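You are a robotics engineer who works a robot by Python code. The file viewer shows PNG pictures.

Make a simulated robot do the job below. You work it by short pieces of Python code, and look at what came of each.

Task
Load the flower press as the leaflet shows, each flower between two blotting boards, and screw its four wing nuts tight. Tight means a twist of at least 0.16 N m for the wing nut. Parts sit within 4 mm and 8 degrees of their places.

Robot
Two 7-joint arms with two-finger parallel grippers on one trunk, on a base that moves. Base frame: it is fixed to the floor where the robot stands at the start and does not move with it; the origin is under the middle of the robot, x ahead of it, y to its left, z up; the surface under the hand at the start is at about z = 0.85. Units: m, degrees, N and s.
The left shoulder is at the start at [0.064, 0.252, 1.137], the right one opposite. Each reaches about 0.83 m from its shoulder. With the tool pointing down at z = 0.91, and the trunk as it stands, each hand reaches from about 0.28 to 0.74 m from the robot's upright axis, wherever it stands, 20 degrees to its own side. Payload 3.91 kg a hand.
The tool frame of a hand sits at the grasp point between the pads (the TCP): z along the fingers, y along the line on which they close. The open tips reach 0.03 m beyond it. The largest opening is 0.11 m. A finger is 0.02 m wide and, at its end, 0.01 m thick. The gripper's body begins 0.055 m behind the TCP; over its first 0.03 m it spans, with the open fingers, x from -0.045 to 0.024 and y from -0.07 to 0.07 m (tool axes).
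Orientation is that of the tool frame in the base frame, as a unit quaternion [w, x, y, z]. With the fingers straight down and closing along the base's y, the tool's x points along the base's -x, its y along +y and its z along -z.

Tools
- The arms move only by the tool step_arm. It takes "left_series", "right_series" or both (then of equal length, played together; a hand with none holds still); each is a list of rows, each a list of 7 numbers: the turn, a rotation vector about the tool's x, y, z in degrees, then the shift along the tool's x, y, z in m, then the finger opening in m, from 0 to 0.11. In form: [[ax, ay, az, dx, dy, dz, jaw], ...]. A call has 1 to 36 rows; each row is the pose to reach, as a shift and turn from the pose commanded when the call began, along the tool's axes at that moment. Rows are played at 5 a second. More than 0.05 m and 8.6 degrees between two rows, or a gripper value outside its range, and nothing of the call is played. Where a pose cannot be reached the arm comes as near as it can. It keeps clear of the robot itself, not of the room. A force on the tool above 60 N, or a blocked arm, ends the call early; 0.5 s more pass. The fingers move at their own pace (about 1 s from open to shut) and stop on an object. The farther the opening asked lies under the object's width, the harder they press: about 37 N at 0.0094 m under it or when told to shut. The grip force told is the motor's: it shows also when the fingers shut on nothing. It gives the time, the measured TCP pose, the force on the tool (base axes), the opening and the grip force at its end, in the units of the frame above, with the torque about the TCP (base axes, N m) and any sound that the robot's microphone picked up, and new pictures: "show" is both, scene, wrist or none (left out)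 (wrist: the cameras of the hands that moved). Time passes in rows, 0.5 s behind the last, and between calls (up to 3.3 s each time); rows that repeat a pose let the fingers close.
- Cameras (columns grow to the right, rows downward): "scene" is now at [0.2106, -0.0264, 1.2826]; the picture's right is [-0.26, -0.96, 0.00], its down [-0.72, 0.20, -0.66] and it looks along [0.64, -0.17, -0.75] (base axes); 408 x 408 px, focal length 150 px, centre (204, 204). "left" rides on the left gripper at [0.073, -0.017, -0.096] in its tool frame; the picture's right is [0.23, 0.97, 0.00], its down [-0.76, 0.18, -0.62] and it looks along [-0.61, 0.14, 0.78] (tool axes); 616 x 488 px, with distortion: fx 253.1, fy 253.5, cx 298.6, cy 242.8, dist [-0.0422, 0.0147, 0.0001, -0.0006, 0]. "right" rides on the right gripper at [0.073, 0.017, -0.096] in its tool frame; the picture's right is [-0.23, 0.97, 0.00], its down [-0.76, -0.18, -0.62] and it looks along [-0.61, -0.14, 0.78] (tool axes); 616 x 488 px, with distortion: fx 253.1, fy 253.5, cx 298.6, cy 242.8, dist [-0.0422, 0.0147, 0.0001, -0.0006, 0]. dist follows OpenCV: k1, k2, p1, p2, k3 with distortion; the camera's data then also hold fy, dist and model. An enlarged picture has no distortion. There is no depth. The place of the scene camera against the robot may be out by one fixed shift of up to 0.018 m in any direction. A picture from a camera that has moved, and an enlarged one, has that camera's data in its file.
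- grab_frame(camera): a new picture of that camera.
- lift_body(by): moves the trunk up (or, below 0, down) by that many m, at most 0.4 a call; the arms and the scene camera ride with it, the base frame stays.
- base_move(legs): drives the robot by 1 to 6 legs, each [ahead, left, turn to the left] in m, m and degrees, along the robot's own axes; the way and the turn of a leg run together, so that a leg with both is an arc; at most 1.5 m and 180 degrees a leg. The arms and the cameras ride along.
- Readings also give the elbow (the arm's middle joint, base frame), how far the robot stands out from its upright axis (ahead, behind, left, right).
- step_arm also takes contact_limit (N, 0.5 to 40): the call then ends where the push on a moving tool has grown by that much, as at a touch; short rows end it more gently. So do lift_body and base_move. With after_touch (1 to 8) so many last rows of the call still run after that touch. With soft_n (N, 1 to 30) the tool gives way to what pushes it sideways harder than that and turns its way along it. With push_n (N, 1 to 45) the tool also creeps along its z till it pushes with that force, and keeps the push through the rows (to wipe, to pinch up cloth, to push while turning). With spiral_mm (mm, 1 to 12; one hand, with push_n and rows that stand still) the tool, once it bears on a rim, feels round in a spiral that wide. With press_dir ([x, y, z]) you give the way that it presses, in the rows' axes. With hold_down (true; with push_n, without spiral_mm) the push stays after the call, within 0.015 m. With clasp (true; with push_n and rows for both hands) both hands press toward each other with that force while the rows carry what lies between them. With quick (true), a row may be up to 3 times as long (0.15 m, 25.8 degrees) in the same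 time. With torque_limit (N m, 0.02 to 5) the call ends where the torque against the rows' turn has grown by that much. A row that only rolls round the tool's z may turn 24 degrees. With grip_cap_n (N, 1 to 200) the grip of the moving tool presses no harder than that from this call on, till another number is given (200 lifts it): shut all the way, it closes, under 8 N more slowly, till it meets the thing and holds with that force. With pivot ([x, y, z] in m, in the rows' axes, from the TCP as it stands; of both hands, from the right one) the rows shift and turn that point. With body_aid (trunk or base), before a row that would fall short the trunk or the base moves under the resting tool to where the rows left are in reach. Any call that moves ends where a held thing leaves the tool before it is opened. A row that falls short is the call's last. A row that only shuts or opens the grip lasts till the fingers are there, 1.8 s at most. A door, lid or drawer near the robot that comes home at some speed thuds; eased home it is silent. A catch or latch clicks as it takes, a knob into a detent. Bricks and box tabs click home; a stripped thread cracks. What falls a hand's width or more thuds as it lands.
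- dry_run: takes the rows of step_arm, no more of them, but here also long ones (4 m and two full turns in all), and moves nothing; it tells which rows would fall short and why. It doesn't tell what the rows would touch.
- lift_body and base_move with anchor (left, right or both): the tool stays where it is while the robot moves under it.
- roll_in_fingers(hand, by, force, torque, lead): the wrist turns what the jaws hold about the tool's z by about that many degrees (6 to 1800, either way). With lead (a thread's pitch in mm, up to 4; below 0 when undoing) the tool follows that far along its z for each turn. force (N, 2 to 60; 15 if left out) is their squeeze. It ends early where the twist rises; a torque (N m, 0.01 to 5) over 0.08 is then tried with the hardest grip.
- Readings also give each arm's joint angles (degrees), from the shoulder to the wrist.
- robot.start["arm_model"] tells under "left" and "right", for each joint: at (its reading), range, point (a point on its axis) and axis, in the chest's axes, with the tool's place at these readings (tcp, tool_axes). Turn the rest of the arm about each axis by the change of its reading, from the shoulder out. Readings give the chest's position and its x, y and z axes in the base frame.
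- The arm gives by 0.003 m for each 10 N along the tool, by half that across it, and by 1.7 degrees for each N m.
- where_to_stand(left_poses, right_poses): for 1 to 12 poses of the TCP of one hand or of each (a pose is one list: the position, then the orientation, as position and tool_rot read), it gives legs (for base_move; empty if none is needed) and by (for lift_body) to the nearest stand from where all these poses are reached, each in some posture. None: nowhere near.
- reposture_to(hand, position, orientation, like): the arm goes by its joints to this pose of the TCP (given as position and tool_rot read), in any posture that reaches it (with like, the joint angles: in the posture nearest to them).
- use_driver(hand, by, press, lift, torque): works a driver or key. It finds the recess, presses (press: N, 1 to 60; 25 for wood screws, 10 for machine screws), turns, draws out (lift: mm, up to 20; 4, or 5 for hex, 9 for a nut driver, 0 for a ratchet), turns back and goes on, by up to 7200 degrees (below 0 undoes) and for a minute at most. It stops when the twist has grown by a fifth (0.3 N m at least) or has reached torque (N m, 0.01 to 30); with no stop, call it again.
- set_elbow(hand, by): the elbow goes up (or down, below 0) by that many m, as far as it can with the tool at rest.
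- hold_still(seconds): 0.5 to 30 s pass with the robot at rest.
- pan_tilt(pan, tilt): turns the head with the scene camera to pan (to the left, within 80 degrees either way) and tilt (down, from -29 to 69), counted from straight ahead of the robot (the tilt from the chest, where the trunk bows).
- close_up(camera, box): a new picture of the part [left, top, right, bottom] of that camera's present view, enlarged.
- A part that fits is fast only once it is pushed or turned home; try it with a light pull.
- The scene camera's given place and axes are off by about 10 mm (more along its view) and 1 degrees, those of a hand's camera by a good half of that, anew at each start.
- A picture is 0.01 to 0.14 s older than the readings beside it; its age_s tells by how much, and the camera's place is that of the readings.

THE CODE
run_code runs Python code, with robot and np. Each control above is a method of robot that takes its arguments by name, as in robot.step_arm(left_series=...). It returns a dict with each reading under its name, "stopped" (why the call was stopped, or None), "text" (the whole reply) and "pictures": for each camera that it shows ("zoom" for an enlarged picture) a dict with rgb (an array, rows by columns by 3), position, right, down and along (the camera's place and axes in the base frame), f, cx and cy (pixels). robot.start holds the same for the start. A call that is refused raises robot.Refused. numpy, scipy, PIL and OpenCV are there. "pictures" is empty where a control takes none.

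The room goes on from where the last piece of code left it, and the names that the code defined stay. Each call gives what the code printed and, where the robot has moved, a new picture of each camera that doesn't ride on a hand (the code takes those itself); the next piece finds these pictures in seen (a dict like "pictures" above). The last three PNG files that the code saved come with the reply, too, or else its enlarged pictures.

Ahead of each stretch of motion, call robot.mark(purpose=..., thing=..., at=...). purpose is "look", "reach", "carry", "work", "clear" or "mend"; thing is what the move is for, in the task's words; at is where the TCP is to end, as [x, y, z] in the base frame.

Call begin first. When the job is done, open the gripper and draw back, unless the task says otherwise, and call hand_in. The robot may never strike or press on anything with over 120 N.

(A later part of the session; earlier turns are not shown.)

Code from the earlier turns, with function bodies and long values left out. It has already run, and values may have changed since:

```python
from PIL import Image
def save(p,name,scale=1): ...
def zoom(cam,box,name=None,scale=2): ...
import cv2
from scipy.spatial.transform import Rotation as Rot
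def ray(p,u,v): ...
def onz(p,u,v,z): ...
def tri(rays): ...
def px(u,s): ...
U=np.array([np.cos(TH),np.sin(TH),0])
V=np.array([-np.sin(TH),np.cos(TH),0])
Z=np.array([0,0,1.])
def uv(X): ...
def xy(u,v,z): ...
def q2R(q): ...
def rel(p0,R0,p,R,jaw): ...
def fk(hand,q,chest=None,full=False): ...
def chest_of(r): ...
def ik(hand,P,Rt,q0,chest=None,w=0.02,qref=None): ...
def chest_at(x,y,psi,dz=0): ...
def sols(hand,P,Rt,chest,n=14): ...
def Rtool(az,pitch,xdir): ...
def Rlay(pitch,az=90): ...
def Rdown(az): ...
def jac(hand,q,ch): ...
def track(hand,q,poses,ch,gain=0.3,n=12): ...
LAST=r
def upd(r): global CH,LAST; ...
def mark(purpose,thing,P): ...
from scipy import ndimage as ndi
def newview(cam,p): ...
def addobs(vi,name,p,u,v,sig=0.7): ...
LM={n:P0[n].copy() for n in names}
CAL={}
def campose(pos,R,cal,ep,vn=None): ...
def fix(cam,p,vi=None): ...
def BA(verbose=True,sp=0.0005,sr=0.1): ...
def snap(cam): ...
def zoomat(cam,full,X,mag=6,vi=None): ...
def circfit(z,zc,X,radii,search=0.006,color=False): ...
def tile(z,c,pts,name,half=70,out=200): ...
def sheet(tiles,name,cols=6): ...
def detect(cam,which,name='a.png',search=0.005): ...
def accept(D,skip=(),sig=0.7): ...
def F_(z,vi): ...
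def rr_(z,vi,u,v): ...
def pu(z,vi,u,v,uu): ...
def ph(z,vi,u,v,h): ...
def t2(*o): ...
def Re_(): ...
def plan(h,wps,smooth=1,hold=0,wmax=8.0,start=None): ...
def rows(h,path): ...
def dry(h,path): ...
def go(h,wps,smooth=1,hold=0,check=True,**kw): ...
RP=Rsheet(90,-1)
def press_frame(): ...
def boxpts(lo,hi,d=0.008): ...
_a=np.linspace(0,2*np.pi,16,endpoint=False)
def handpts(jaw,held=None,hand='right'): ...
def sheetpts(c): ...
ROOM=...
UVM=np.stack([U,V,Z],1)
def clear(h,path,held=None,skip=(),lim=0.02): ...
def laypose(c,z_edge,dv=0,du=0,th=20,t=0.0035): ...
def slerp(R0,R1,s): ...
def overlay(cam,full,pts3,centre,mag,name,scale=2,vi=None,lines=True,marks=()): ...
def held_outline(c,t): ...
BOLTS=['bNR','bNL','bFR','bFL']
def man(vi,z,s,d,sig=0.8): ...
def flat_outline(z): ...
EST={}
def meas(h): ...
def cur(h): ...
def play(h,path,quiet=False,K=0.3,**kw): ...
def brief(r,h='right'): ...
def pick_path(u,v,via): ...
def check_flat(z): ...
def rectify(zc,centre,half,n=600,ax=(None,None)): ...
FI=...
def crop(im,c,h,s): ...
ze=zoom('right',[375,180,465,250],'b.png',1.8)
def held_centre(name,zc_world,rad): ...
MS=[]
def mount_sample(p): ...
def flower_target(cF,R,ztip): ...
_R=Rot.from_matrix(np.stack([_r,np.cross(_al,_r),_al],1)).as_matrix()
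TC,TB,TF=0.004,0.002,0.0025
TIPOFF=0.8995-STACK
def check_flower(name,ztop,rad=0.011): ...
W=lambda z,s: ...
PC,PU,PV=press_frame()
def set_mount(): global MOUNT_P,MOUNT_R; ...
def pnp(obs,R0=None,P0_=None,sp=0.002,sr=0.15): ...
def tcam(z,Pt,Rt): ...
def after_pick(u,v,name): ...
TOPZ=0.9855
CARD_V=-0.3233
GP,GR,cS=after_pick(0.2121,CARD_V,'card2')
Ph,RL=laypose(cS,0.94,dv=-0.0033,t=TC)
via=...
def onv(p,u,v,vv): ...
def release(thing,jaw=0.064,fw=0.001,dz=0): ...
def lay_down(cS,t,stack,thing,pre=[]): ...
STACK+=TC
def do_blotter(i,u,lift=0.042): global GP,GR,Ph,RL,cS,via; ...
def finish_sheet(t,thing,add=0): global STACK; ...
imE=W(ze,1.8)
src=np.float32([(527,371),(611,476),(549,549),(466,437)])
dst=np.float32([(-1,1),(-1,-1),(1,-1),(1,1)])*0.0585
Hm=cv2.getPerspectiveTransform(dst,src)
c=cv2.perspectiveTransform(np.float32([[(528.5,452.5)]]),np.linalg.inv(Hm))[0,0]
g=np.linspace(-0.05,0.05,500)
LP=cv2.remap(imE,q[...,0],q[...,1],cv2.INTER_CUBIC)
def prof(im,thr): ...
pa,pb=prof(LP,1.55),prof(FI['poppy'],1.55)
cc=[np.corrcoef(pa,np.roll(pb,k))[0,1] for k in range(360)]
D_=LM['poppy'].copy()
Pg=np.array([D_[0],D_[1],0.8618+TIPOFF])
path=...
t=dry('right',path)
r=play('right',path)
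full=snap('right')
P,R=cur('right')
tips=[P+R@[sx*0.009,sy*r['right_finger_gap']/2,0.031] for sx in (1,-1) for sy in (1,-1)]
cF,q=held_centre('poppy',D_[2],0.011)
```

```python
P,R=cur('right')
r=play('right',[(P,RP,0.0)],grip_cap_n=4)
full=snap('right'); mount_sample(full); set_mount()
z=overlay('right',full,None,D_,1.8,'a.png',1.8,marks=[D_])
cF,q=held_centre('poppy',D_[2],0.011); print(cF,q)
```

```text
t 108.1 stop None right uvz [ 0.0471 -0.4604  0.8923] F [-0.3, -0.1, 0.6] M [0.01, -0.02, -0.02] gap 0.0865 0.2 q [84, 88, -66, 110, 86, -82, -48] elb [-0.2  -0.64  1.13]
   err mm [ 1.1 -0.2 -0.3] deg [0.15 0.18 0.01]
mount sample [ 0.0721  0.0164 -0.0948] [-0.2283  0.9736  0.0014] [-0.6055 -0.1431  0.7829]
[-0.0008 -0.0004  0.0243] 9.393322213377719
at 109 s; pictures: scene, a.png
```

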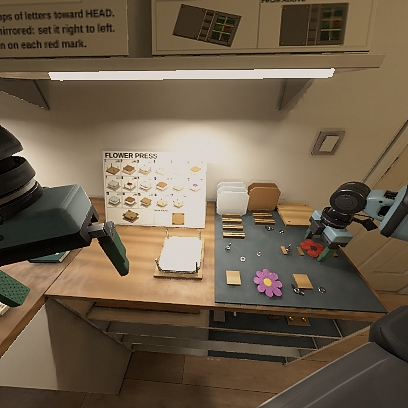

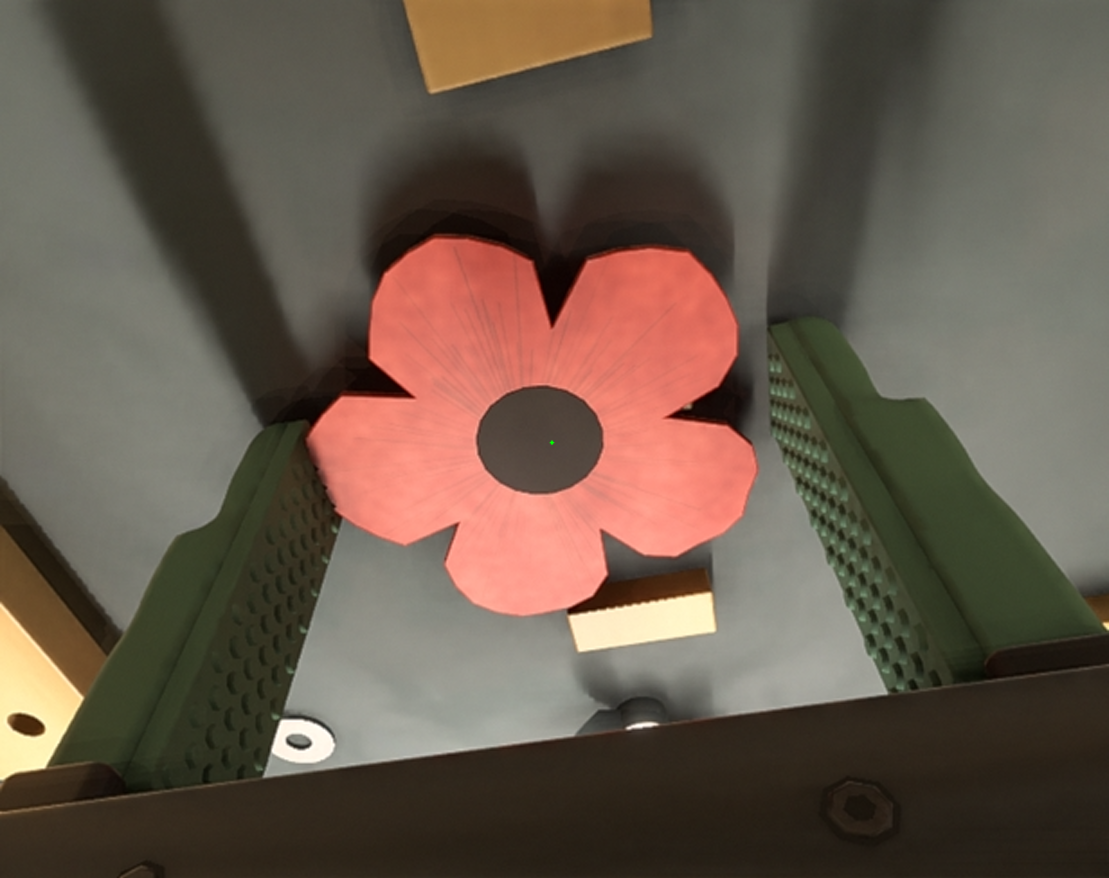

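```python
r=robot.grab_frame(camera='right'); print({k:v for k,v in r.items() if k in('time','right_finger_gap','right_finger_force','right_position')}, r['text'][:200])
cF,q=held_centre('poppy',D_[2],0.011); print(cF,q)
ROOM.pop('poppy')
def flower_target(cF,R,ztip,off=(0,-0.0008)): 
    o=R@cF; return np.array([PC[0]-o[0],PC[1]-o[1],ztip+TIPOFF])+off[0]*PU+off[1]*PV
P,R=cur('right'); RF=Rdown(-90-91)
Pt=flower_target(cF,RF,STACK+0.003)
path=plan('right',[(P+0.025*Z,R,0,0.08),(P+0.075*Z+0.06*V-0.01*U,slerp(RP,RF,0.1),0,0.2),(Pt+0.075*Z-0.03*V,RF,0,0.22),(Pt+0.04*Z,RF,0,0.15),(Pt,RF,0,0.08)])
FLP=np.stack([0.042*np.cos(_a),0.042*np.sin(_a),0*_a+0.027],1)
clear('right',[(a,b,0.078) for a,b,c in path],FLP,skip=('mat','table','nb1','nb2')); print(dry('right',path))
```

```text
{} taken
[-0.0008 -0.0004  0.0243] 9.360174078500279
clearance mm: {} rows 20
every row is in reach
at 109 s; pictures: scene, 403_zoom.png
```

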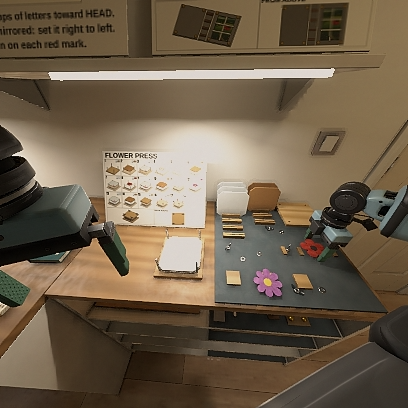

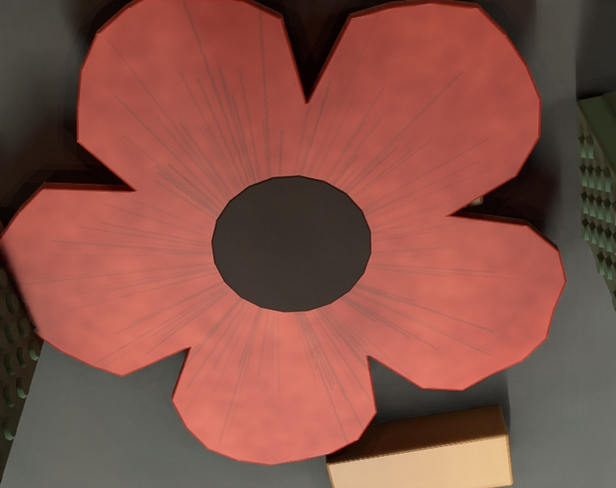

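```python
mark('carry','poppy',Pt-0.003*Z)
r=play('right',path)
full=snap('right'); mount_sample(full); set_mount()
P,R=cur('right'); print('flower at',uv(P+R@cF),'press',uv(PC))
z=overlay('right',full,flat_outline(STACK),P+R@cF,1.15,'a.png',1.8,marks=[P+R@cF]+[LM[n] for n in BOLTS])
fs=snap('scene'); zs_=overlay('scene',fs,flat_outline(STACK),P+R@cF,6,'b.png',2.2,marks=[P+R@cF]+[LM[n] for n in BOLTS])
```

```text
t 113.2 stop None right uvz [ 0.0009 -0.0034  0.9125] F [-0.1, -0.1, 0.7] M [0.0, -0.03, -0.01] gap 0.0773 4.6 q [107, 20, -82, 91, 80, -95, 92] elb [-0.02 -0.31  1.09]
   err mm [ 1.6 -1.2 -0.7] deg [ 0.47 -0.07  0.29]
mount sample [ 0.0723  0.0196 -0.0967] [-0.229   0.9734  0.0013] [-0.6051 -0.1434  0.7831]
flower at [ 0.0006 -0.0029  0.8886] press [ 0.0001 -0.0018  0.9233]
at 113 s; pictures: scene, a.png, b.png
```

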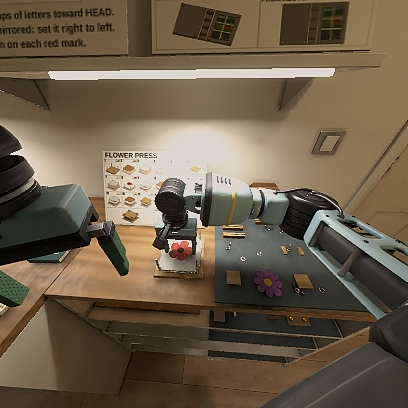

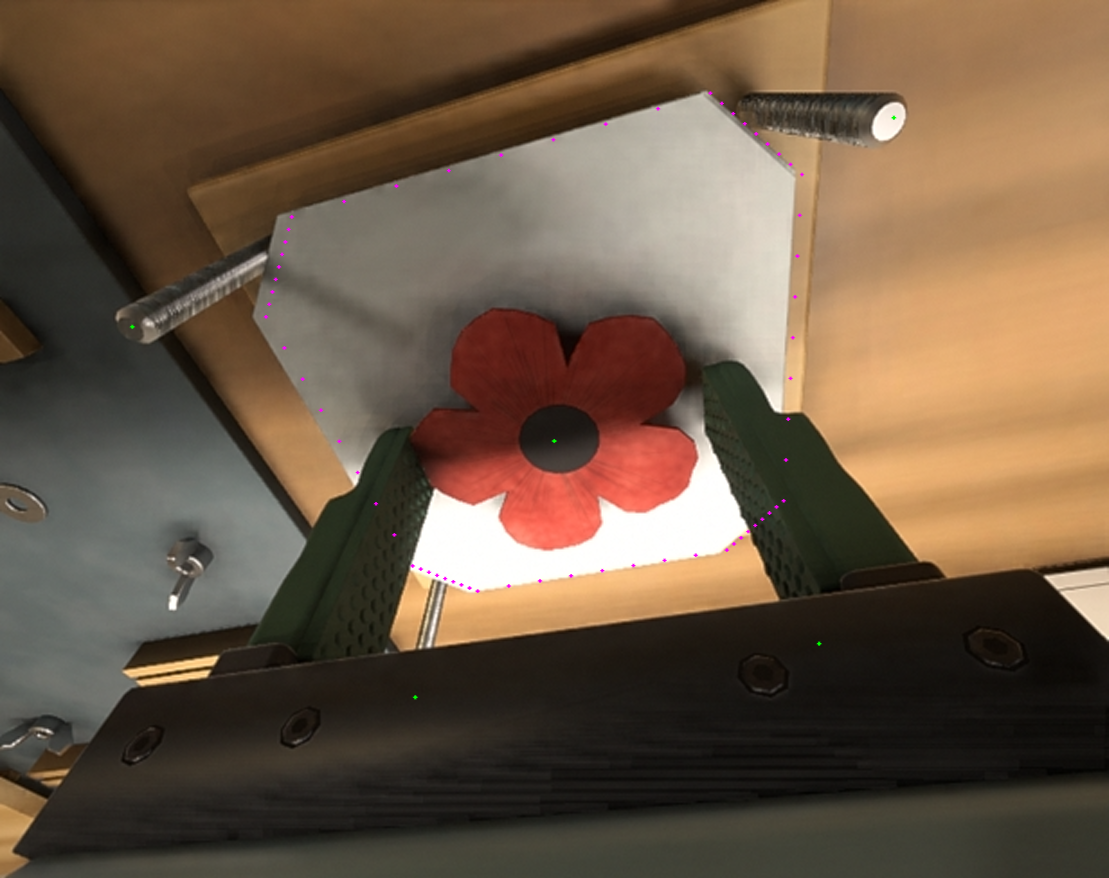

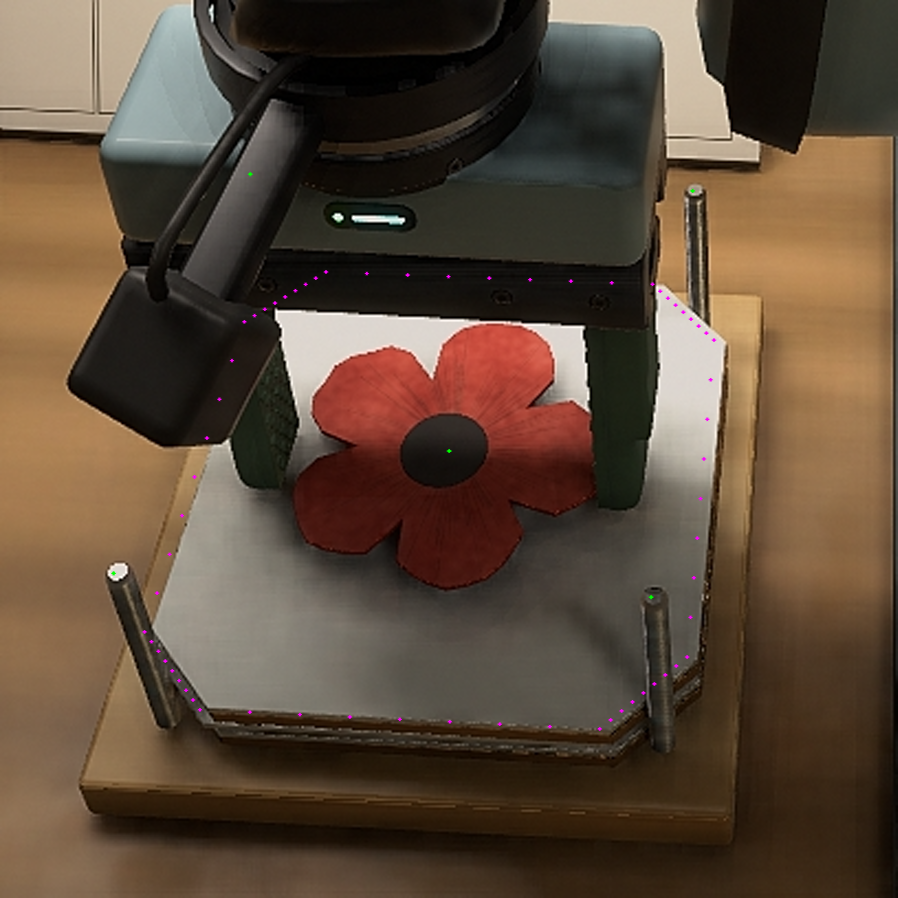

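```python
BIAS=0.0003*U+0.0015*V
def meas(h):
    Re,t=Re_(); return Re@np.array(LAST[h+'_position'],float)+t+(BIAS if h=='right' else 0),Re@q2R(LAST[h+'_tool_rot'])
EST['right']=(EST['right'][0]+BIAS,EST['right'][1]); MS.clear()
def set_mount():
    global MOUNT_P,MOUNT_R
    MOUNT_P=np.array([0.073,0.0171,-0.096])+_R@CAL['right'][:3]; MOUNT_R=_R@Rot.from_rotvec(CAL['right'][3:]).as_matrix()
set_mount()
def mount_sample(p):
    P,R=meas('right'); Re,t=Re_(); d=Re@p['position']+t-(P+R@np.array([0.073,0.0171,-0.096])); MS.append(d); print('cam-tcp mm',np.round(d@UVM*1000,1),'mean',np.round(np.mean(MS,0)@UVM*1000,1))
P,R=cur('right'); Pq=P-0.0017*PV
path=[(P+(Pq-P)*min(1,(i+1)/2)-0.0008*(i+1)*Z,RF,0.0) for i in range(8)]
r=play('right',path,contact_limit=2.0)
```

```text
t 115.1 stop stopped in row 7 (right hand): the force on the tool changed by as much as was asked; the commanded pose now lies on the row's line, as far along as the tool got right uvz [ 0.0004 -0.0038  0.9101] F [-0.3, -0.5, 0.4] M [0.0, 0.01, -0.01] gap 0.0773 4.3 q [106, 20, -82, 91, 80, -95, 92] elb [-0.03 -0.31  1.08]
    ["stopped in row 7 (right hand): the force on the tool changed by as much as was asked; the commanded pose now lies on the row's line, as far along as the tool got"]
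   err mm [ 0.3 -1.   3.5] deg [-0.11 -0.01  0.17]
at 115 s; pictures: scene
```

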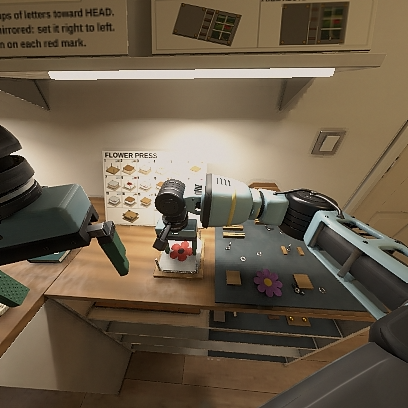

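```python
P,R=cur('right')
mark('clear','poppy',P+0.05*Z)
r=play('right',[(P+0.0004*Z,RF,0.087)],K=0.5)
def check_flower(name,ztop,rad=0.011,bolts=BOLTS):
    fs=snap('scene'); X=np.array([PC[0],PC[1],ztop]); z=zoomat('scene',fs,X+0.02*Z,6); zc=fix('scene',z)
    d=[]
    for n in bolts:
        c,pts,q=circfit(z,zc,LM[n],[0.0019],0.002); d.append(onz(zc,c[0],c[1],LM[n][2])-LM[n])
    d=np.median(d,0); c,pts,q=circfit(z,zc,X+d,[rad],0.006); e=onz(zc,c[0],c[1],ztop)-d-X
    print(name,'off centre mm (u,v)',np.round(e@UVM*1000,1)[:2],'view shift',np.round(d@UVM*1000,1),q)
    Image.fromarray(np.hstack([cv2.resize(np.asarray(z['rgb']).astype(np.uint8),(700,700),interpolation=cv2.INTER_CUBIC),rectify(zc,X+d,0.075,700)])).save('b.png')
check_flower('poppy',STACK+TF,bolts=['bNL','bNR','bFR'])
```

```text
t 115.7 stop None right uvz [ 0.0003 -0.0037  0.9101] F [0.2, 0.4, -0.4] M [0.02, 0.0, 0.03] gap 0.0872 0.0 q [106, 20, -82, 91, 80, -95, 92] elb [-0.02 -0.31  1.08]
   err mm [-0.1  0.1 -0.4] deg [-0.11 -0.01 -0.29]
poppy off centre mm (u,v) [-0.9 -0.6] view shift [ 0.4 -0.5  0. ] 3.4222312013855105
at 116 s; pictures: scene, b.png
```

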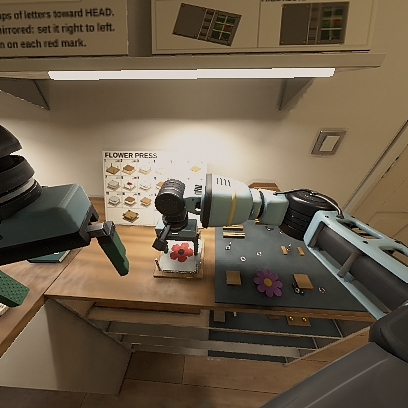

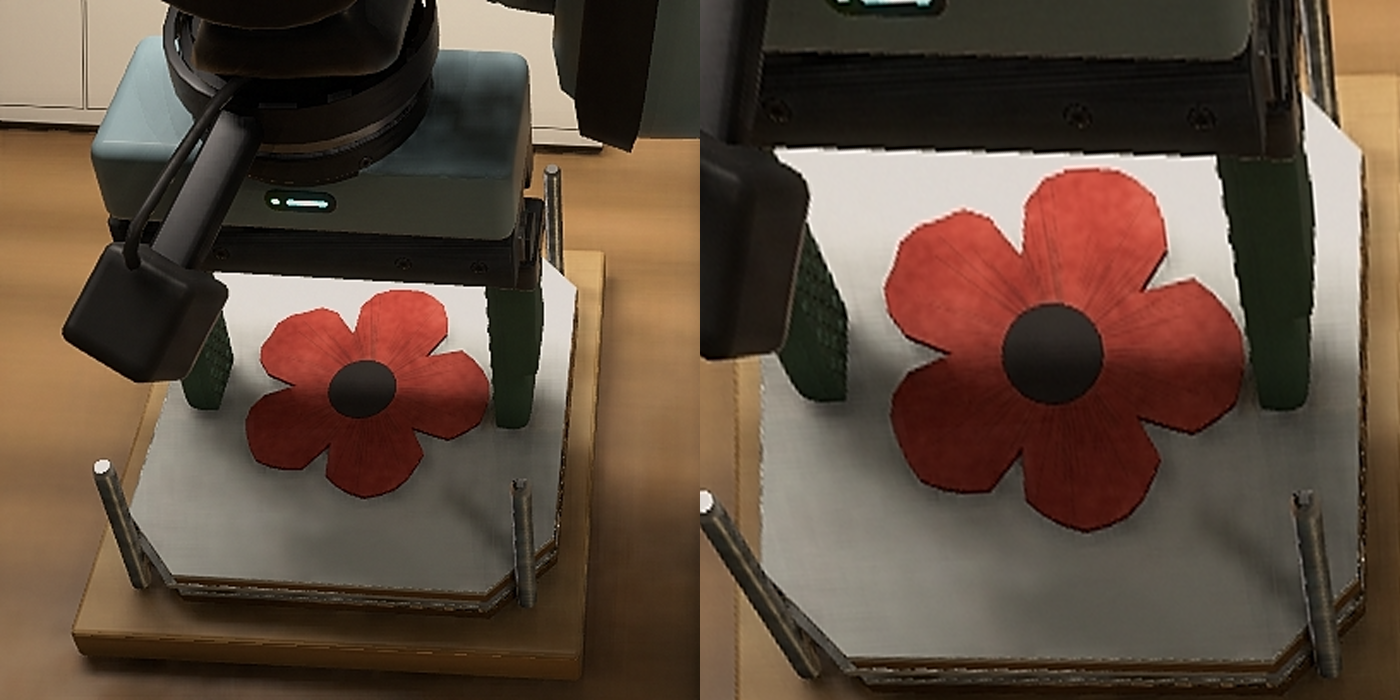

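```python
def do_blotter(i,u,first=None,lift=0.042):
    global GP,GR,cS,via,RL,Ph
    first=first or [(xy(0.01,-0.15,1.02),slerp(RL,RP,0.35),0.03,0.2)]
    Pg,path=pick_path(u,-0.187,first+[(xy(u-0.045,-0.185,1.05),RP,0.024,0.2)])
    clear('right',path[:-1]); t=dry('right',path); assert 'every row' in t,t
    mark('reach','blotting board',Pg)
    r=play('right',path,grip_cap_n=20)
    assert not r['stopped'] and 0.0006<r['right_finger_gap']<0.002
    GP,GR,cS=after_pick(u,-0.187,'bl%d'%i)
    Ph,RL=laypose(cS,0.94,dv=-0.0033,t=TB)
    via=[(GP+[0,0,lift],GR,0,0.08),(xy(u-0.1,-0.195,1.06),slerp(RP,RL,0.13),0,0.17),(xy(0.01,-0.15,1.05),slerp(RP,RL,0.65),0,0.2),(Ph+0.01*Z,RL,0,0.2),(Ph-0.01*Z,RL,0,0.1)]
    clear('right',plan('right',via),sheetpts(cS),skip=('railB','mat','table')); t=dry('right',plan('right',via)); assert 'every row' in t,t
P,R=cur('right')
do_blotter(4,0.2103,first=[(P+0.045*Z,RF,0.087,0.12),(xy(0.015,-0.05,1.0),slerp(RF,RP,0.25),0.05,0.2),(xy(0.08,-0.16,1.045),slerp(RF,RP,0.7),0.024,0.2)])
check_flower('poppy',STACK+TF)
```

```text
clearance mm: {'fing-bl4': (7.3, 17), 'fing-bl5': (15.2, 19)} rows 20
t 121.1 stop None right uvz [ 0.2115 -0.1868  0.9987] F [2.5, 0.1, -0.2] M [-0.04, -0.18, -0.03] gap 0.0009 27.4 q [117, 34, -79, 60, 84, -99, -43] elb [-0.02 -0.39  1.14]
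   err mm [ 1.2  0.2 -0.8] deg [ 0.21 -0.47 -0.08]
sheet in tool [0.0001 0.0005 0.0778]
clearance mm: {'held-bNL': (9.3, 20), 'held-bFL': (11.8, 20), 'held-bNR': (19.4, 14)} rows 21
poppy off centre mm (u,v) [-0.6 -0.6] view shift [ 0.3 -0.7  0. ] 4.153731051935935
at 121 s; pictures: scene, b.png
```

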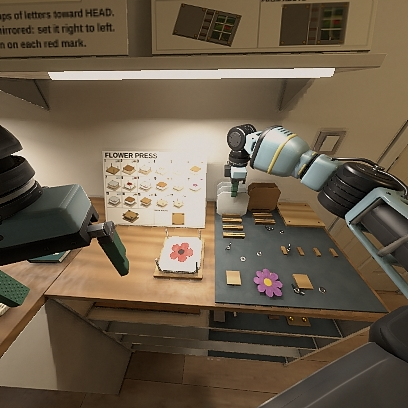

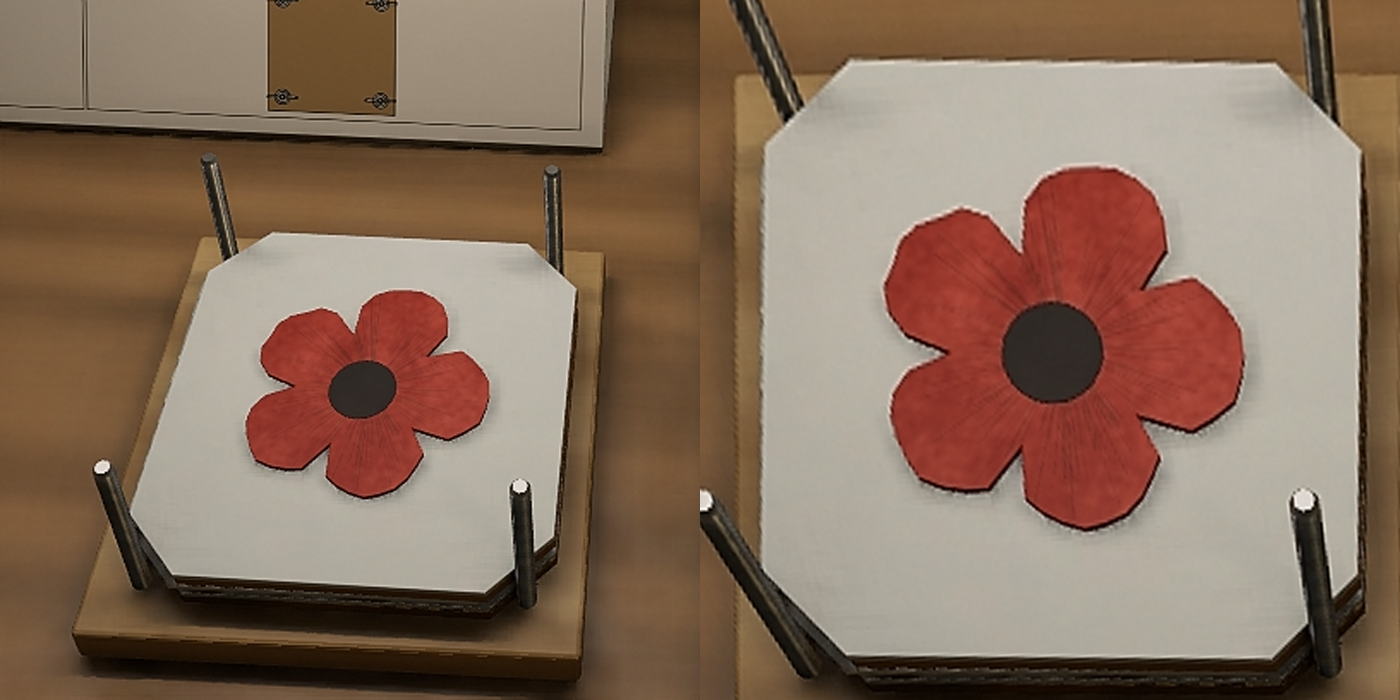

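```python
def lay_down(cS,t,stack,thing,pre=[]):
    P2,RL=laypose(cS,stack+0.014,dv=-0.003,t=t); P3,_=laypose(cS,stack+0.0018,dv=0.0005-t*0.35,t=t)
    mark('carry',thing,P3)
    return play('right',plan('right',pre+[(P2,RL,0,0.08),(P3,RL,0,0.03)]))
zz=finish_sheet(TB,'blotting board',add=TF); print(STACK)
```

```text
t 126.3 stop None right uvz [-0.0004 -0.0719  0.9322] F [0.6, -2.4, 0.1] M [-0.05, -0.01, -0.06] gap 0.0009 27.1 q [81, 59, -72, 116, 108, -21, 48] elb [-0.1  -0.54  1.03]
   err mm [-0.7  0.1  1.8] deg [ 0.13  0.   -0.  ]
t 130.3 stop None right uvz [-0.0034 -0.105   0.9608] F [0.6, 0.3, -0.6] M [-0.02, -0.01, -0.04] gap 0.0604 0.1 q [80, 66, -67, 120, 114, -24, 45] elb [-0.12 -0.57  1.05]
   err mm [-3.6  0.9 -0.2] deg [ 0.09  0.   -0.  ]
0.8832999999999999
at 130 s; pictures: scene, a.png, b.png, c.png
```

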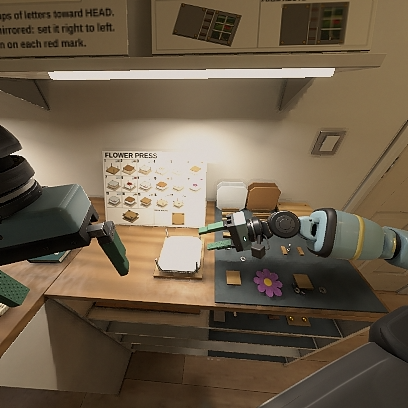

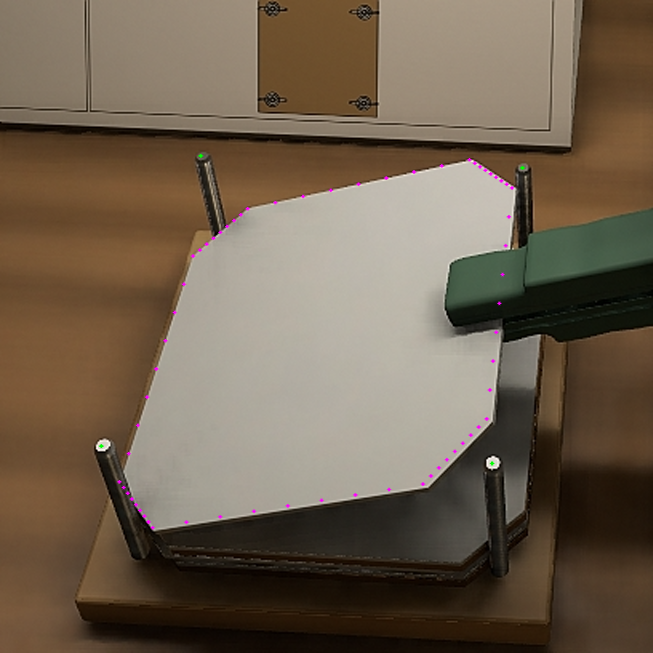

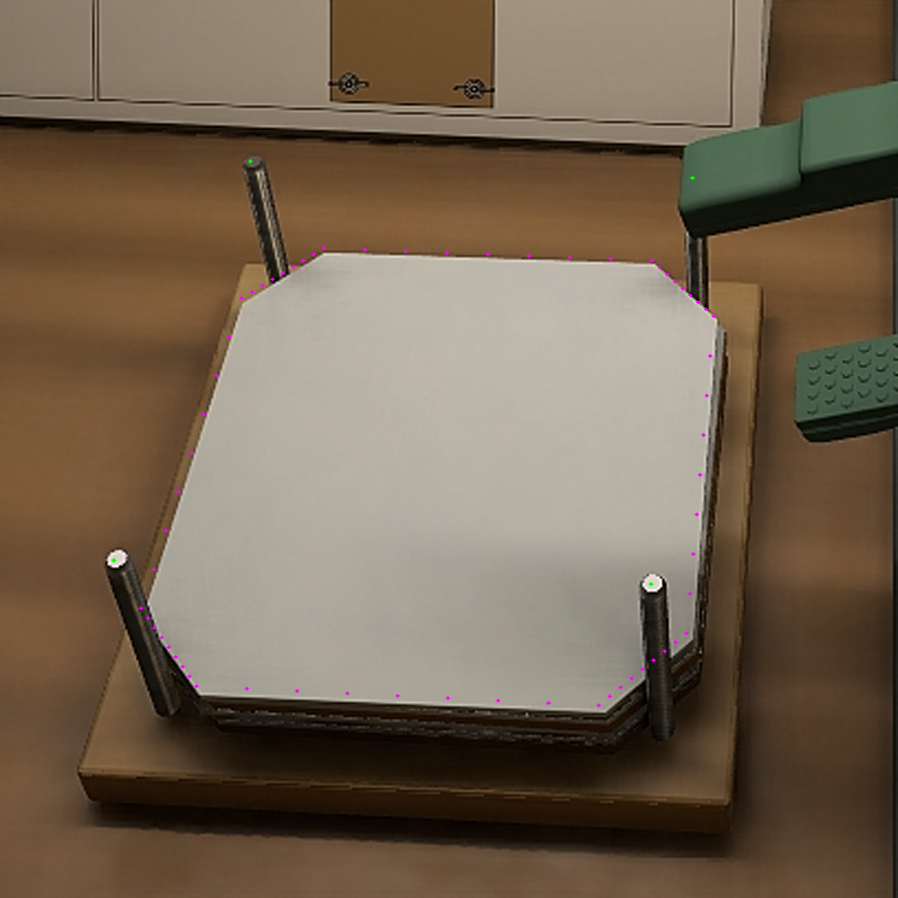

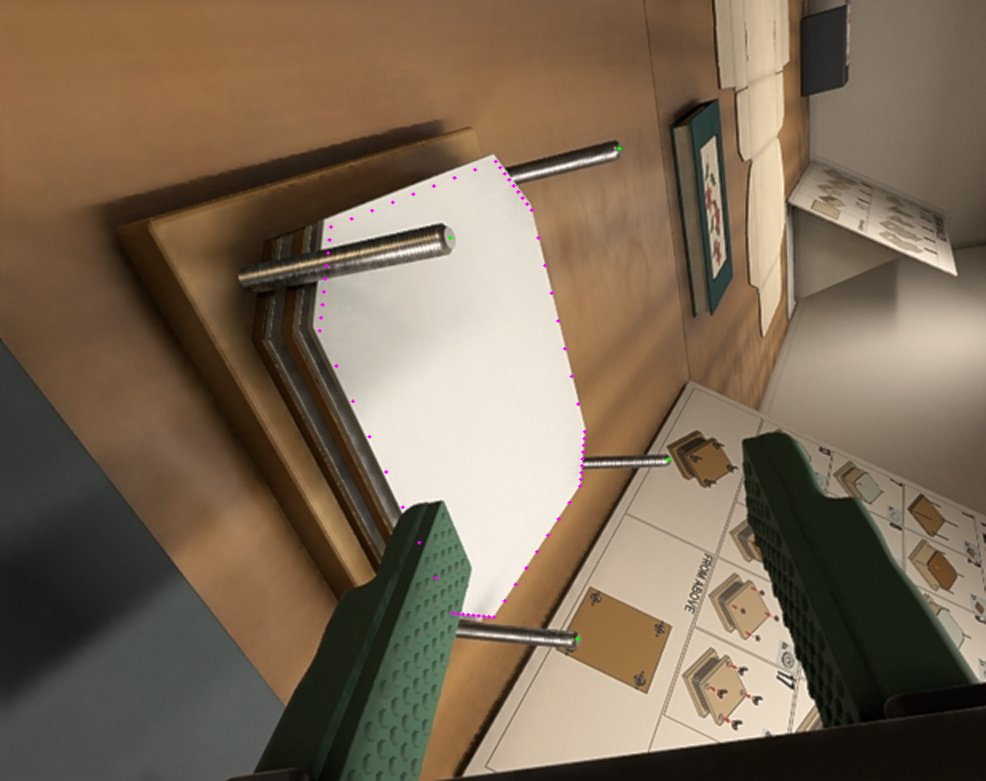

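```python
Pg=xy(0.2521,CARD_V-0.0003,TOPZ+0.014)
path=plan('right',[(xy(0.0,-0.17,1.015),slerp(RL,RP,0.3),0.03,0.2),(xy(0.09,-0.28,1.05),slerp(RL,RP,0.8),0.024,0.2),(xy(0.21,CARD_V,1.038),RP,0.022,0.2),(Pg+0.03*Z,RP,0.022,0.12),(Pg,RP,0.02,0.07)])
clear('right',path,lim=0.025); t=dry('right',path); print(t)
```

```text
clearance mm: {'fing-card3': (6.7, 18), 'fing-card4': (13.8, 20), 'body-wall': (14.9, 18), 'wrist-wall': (15.8, 18), 'wrist-gus2': (20.4, 16), 'wrist-gus1': (22.1, 17), 'wrist-gus0': (22.7, 17), 'wrist-gus3': (23.7, 16)} rows 21
every row is in reach
at 130 s; pictures: scene
```

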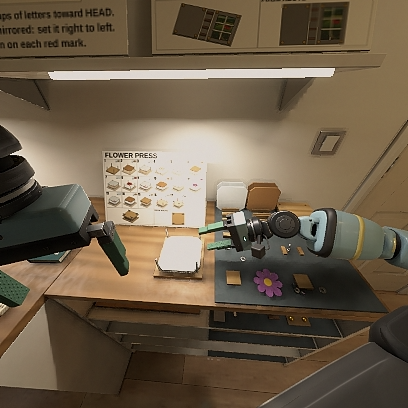

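```python
mark('reach','brown card',Pg)
r=play('right',path+[(Pg,RP,0.0)])
GP,GR,cS=after_pick(0.2521,CARD_V-0.0003,'card3')
Ph,RL=laypose(cS,0.94,dv=-0.0033,t=TC)
via=[(GP+[0,0,0.032],GR,0,0.07),(xy(0.15,-0.342,1.052),slerp(RP,RL,0.04),0,0.18),(xy(0.04,-0.29,1.055),slerp(RP,RL,0.36),0,0.2),(xy(0.0,-0.16,1.035),slerp(RP,RL,0.8),0,0.2),(Ph+0.01*Z,RL,0,0.2),(Ph-0.01*Z,RL,0,0.1)]
pp=plan('right',via); clear('right',pp,sheetpts(cS),skip=('railC','mat','table')); print(dry('right',pp)); print([np.round(uv(p[0]),3).tolist() for p in pp[:7]])
full=snap('right'); save(full,'c.png',1.7); mount_sample(full)
zsN=zoom('scene',[228,135,308,215],'a.png',2.4)
```

```text
t 135.9 stop None right uvz [ 0.2507 -0.3228  0.9998] F [-0.1, 0.6, 0.4] M [-0.05, -0.03, -0.01] gap 0.0026 36.9 q [113, 42, -70, 50, 76, -102, -62] elb [-0.03 -0.44  1.13]
   err mm [-1.4  0.8  0.3] deg [-0.    0.    0.01]
sheet in tool [ 0.0002 -0.0004  0.0781]
clearance mm: {'held-bl5': (7.1, 0), 'held-bNL': (10.2, 21), 'held-bFL': (12.5, 21), 'body-wall': (15.3, 0), 'wrist-wall': (16.3, 0), 'held-lid': (16.4, 0)} rows 22
every row is in reach
[[0.252, -0.323, 1.003], [0.252, -0.323, 1.013], [0.246, -0.324, 1.026], [0.227, -0.328, 1.035], [0.197, -0.333, 1.043], [0.165, -0.337, 1.048], [0.136, -0.333, 1.052]]
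cam-tcp mm [ 1.6 -0.1 -0.6] mean [ 1.6 -0.1 -0.6]
at 136 s; pictures: scene, c.png, a.png
```

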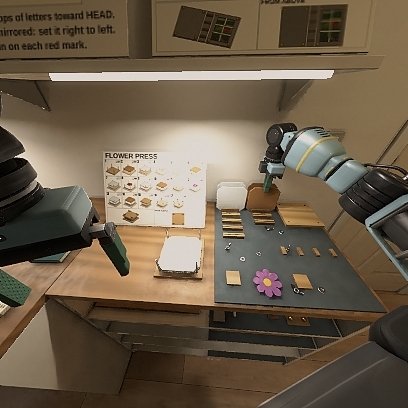

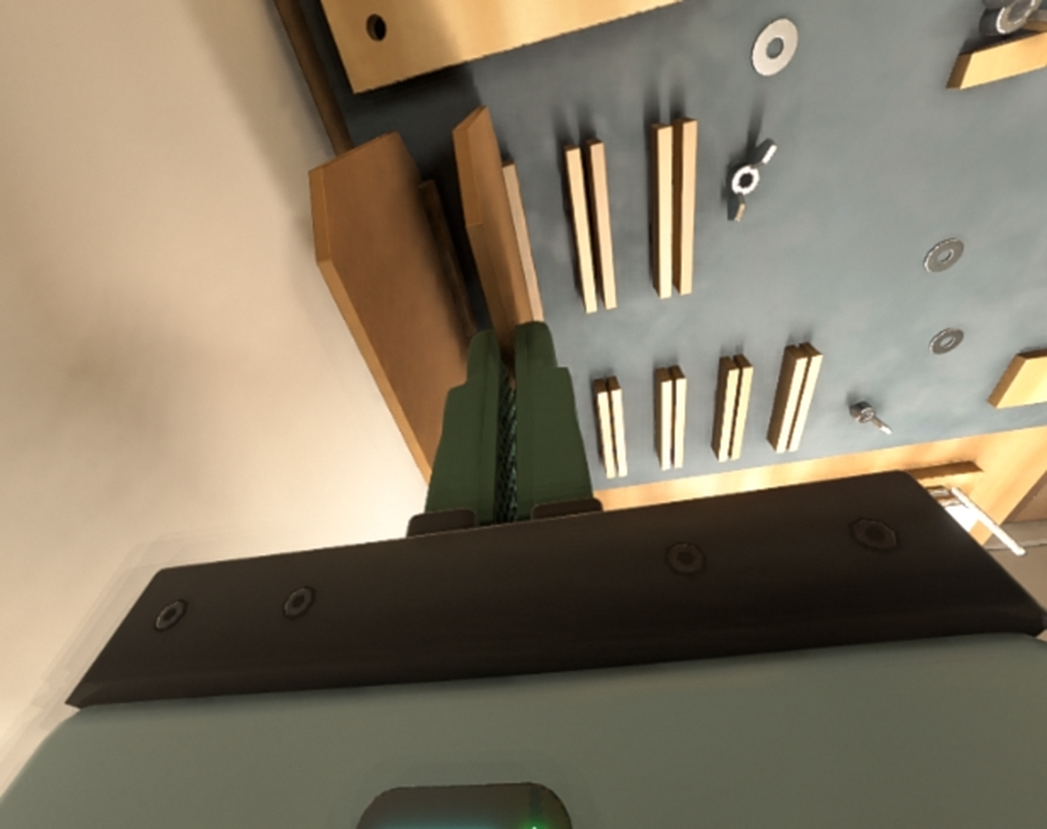

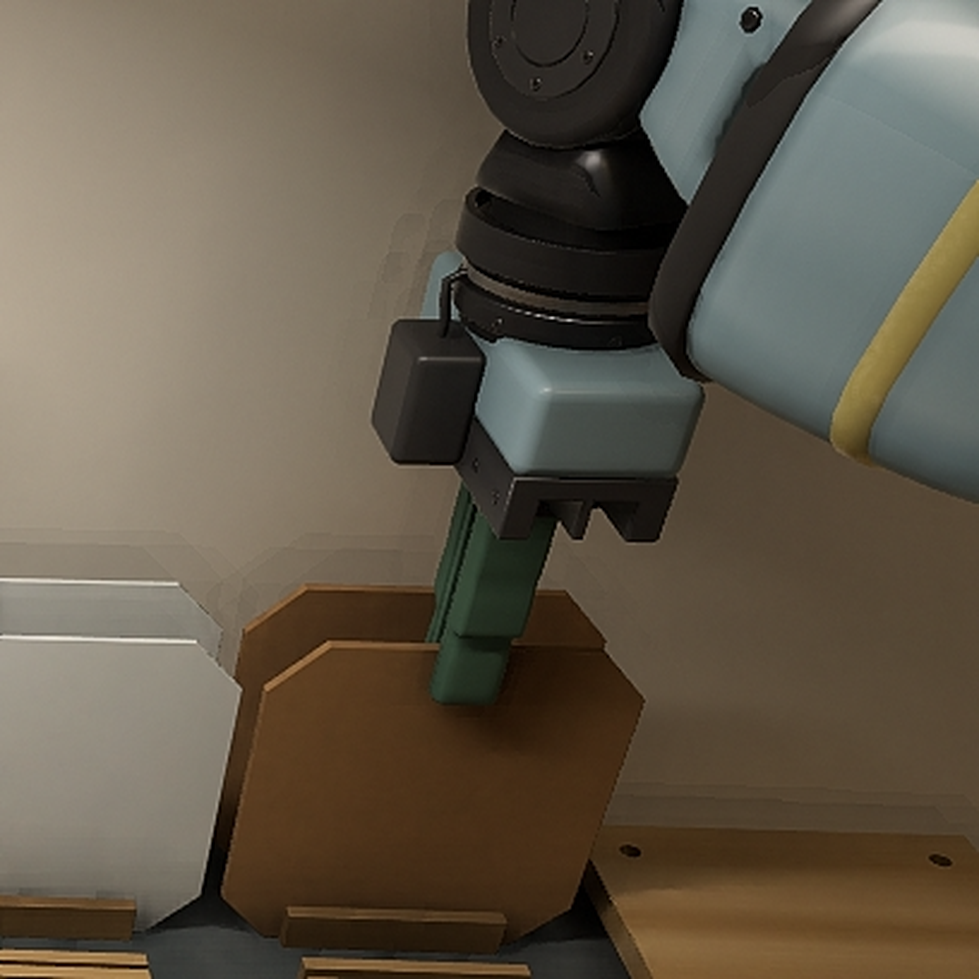

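```python
X,e=tri([ray(fix('right',full),px(908,1.7),px(472,1.7)),ray(fix('scene',zsN),px(655,2.4),px(541,2.4))]); print('body corner in tool',GR.T@(X-GP),e)
tc=tcam(full,GP,GR)
for p in [(908,472),(160,569),(70,702)]:
    o,d=ray(tc,px(p[0],1.7),px(p[1],1.7)); o=GR.T@(o-GP); d=GR.T@d; print(o+d*(0.022-o[0])/d[0])
via[0]=(GP+[0,0,0.036],GR,0,0.07)
zz=finish_sheet(TC,'brown card'); print(STACK)
```

```text
body corner in tool [ 0.0232  0.0543 -0.0555] [0.00029676424634935653, 0.00029676424634929815]
[ 0.022   0.0563 -0.0547]
[ 0.022  -0.0583 -0.0542]
[ 0.022  -0.0577 -0.0739]
t 141.4 stop None right uvz [ 0.0005 -0.073   0.9354] F [-0.5, -0.3, 0.3] M [0.01, 0.0, -0.03] gap 0.003 19.6 q [86, 60, -76, 117, 111, -19, 46] elb [-0.1  -0.54  1.04]
   err mm [ 0.1 -0.4 -0.6] deg [ 0.12  0.07 -0.1 ]
t 145.5 stop None right uvz [ 0.0014 -0.1048  0.966 ] F [0.2, -1.1, 0.6] M [0.01, 0.0, 0.04] gap 0.0603 0.0 q [85, 66, -71, 120, 116, -24, 44] elb [-0.11 -0.57  1.06]
   err mm [0.9 1.9 0.2] deg [-0.02  0.11 -0.17]
0.8872999999999999
at 146 s; pictures: scene, a.png, b.png, c.png
```

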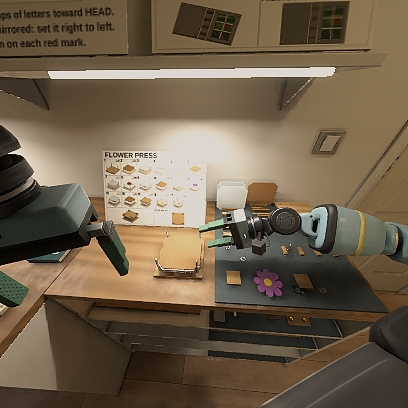

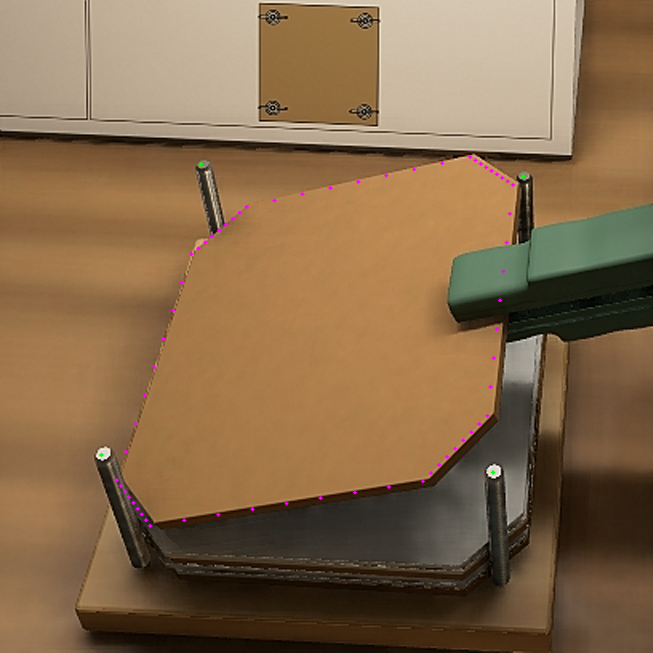

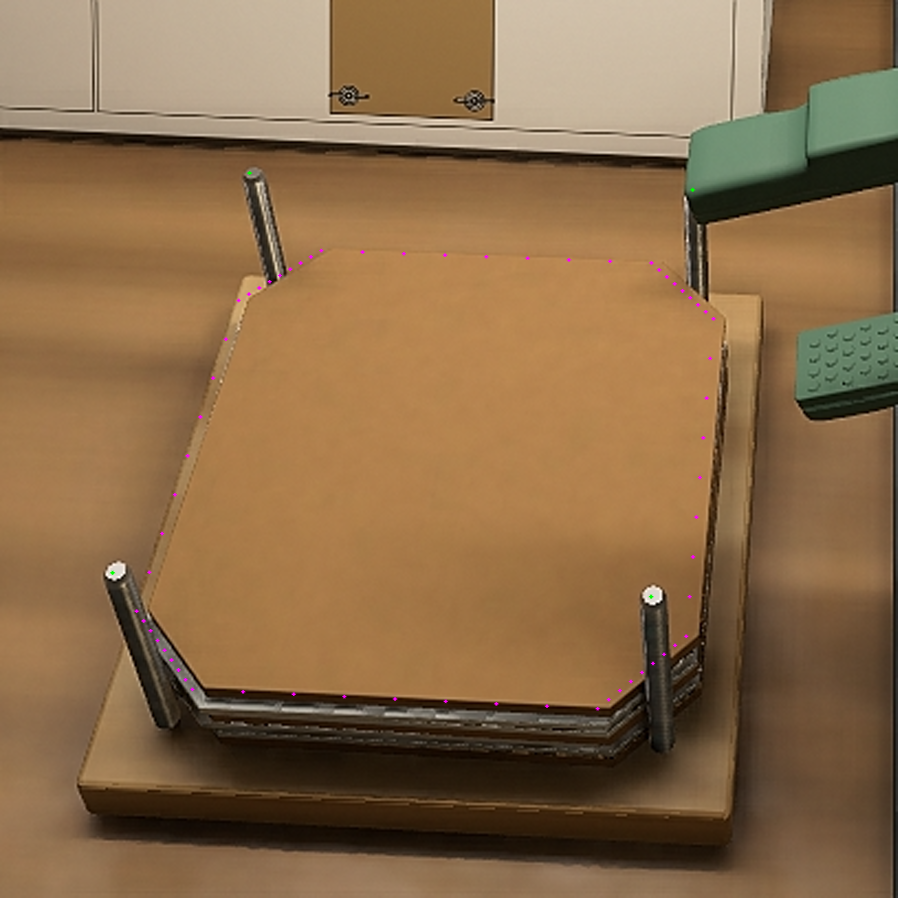

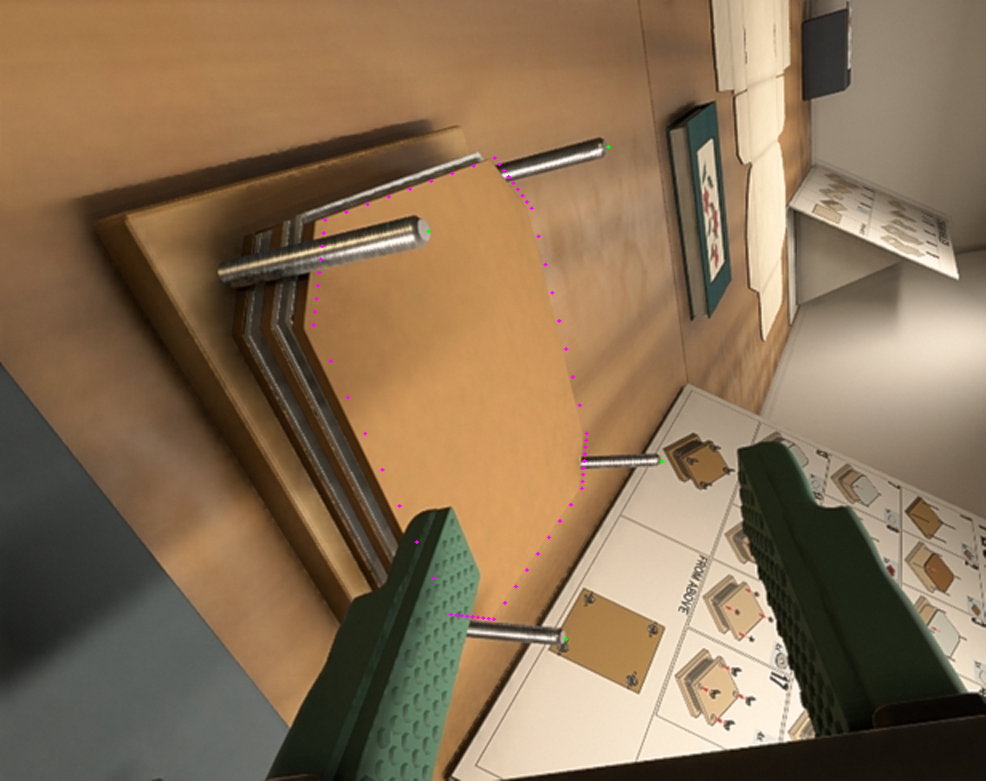

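```python
do_blotter(5,0.2502,first=[(xy(0.02,-0.15,1.02),slerp(RL,RP,0.35),0.03,0.2),(xy(0.12,-0.18,1.05),slerp(RL,RP,0.8),0.024,0.2)],lift=0.038)
```

```text
clearance mm: {'fing-bl5': (7.2, 17), 'fing-bl6': (15.3, 19), 'body-wall': (16.8, 17), 'wrist-wall': (17.7, 17)} rows 20
t 151.0 stop None right uvz [ 0.2503 -0.1871  0.9976] F [1.7, 0.2, 0.0] M [-0.02, -0.15, -0.05] gap 0.0009 26.1 q [119, 24, -80, 38, 83, -98, -55] elb [-0.02 -0.34  1.15]
   err mm [ 0.1 -0.1 -1.9] deg [ 0.02 -0.16 -0.15]
sheet in tool [-0.      0.0001  0.0774]
clearance mm: {'held-bNL': (9.3, 20), 'held-bFL': (11.8, 20), 'body-wall': (16.8, 0), 'wrist-wall': (17.9, 0), 'held-bNR': (19.6, 13)} rows 21
at 151 s; pictures: scene
```

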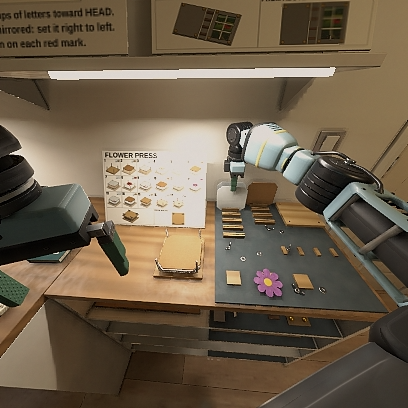

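```python
cS[2]+=0.0004
zz=finish_sheet(TB,'blotting board'); print(STACK)
```

```text
t 156.5 stop None right uvz [-0.     -0.0723  0.9401] F [-0.6, -0.8, 0.3] M [0.0, 0.0, -0.01] gap 0.0009 26.1 q [83, 60, -72, 117, 108, -22, 49] elb [-0.1  -0.55  1.03]
   err mm [-0.2 -0.3  1.1] deg [-0.31  0.24  0.19]
t 160.6 stop None right uvz [ 0.002  -0.1072  0.9708] F [0.3, 0.2, 0.4] M [0.02, -0.01, -0.01] gap 0.06 0.1 q [82, 66, -67, 120, 114, -26, 46] elb [-0.12 -0.57  1.05]
   err mm [ 1.8 -1.1  1.5] deg [-0.3   0.07  0.06]
0.8892999999999999
at 161 s; pictures: scene, a.png, b.png, c.png
```

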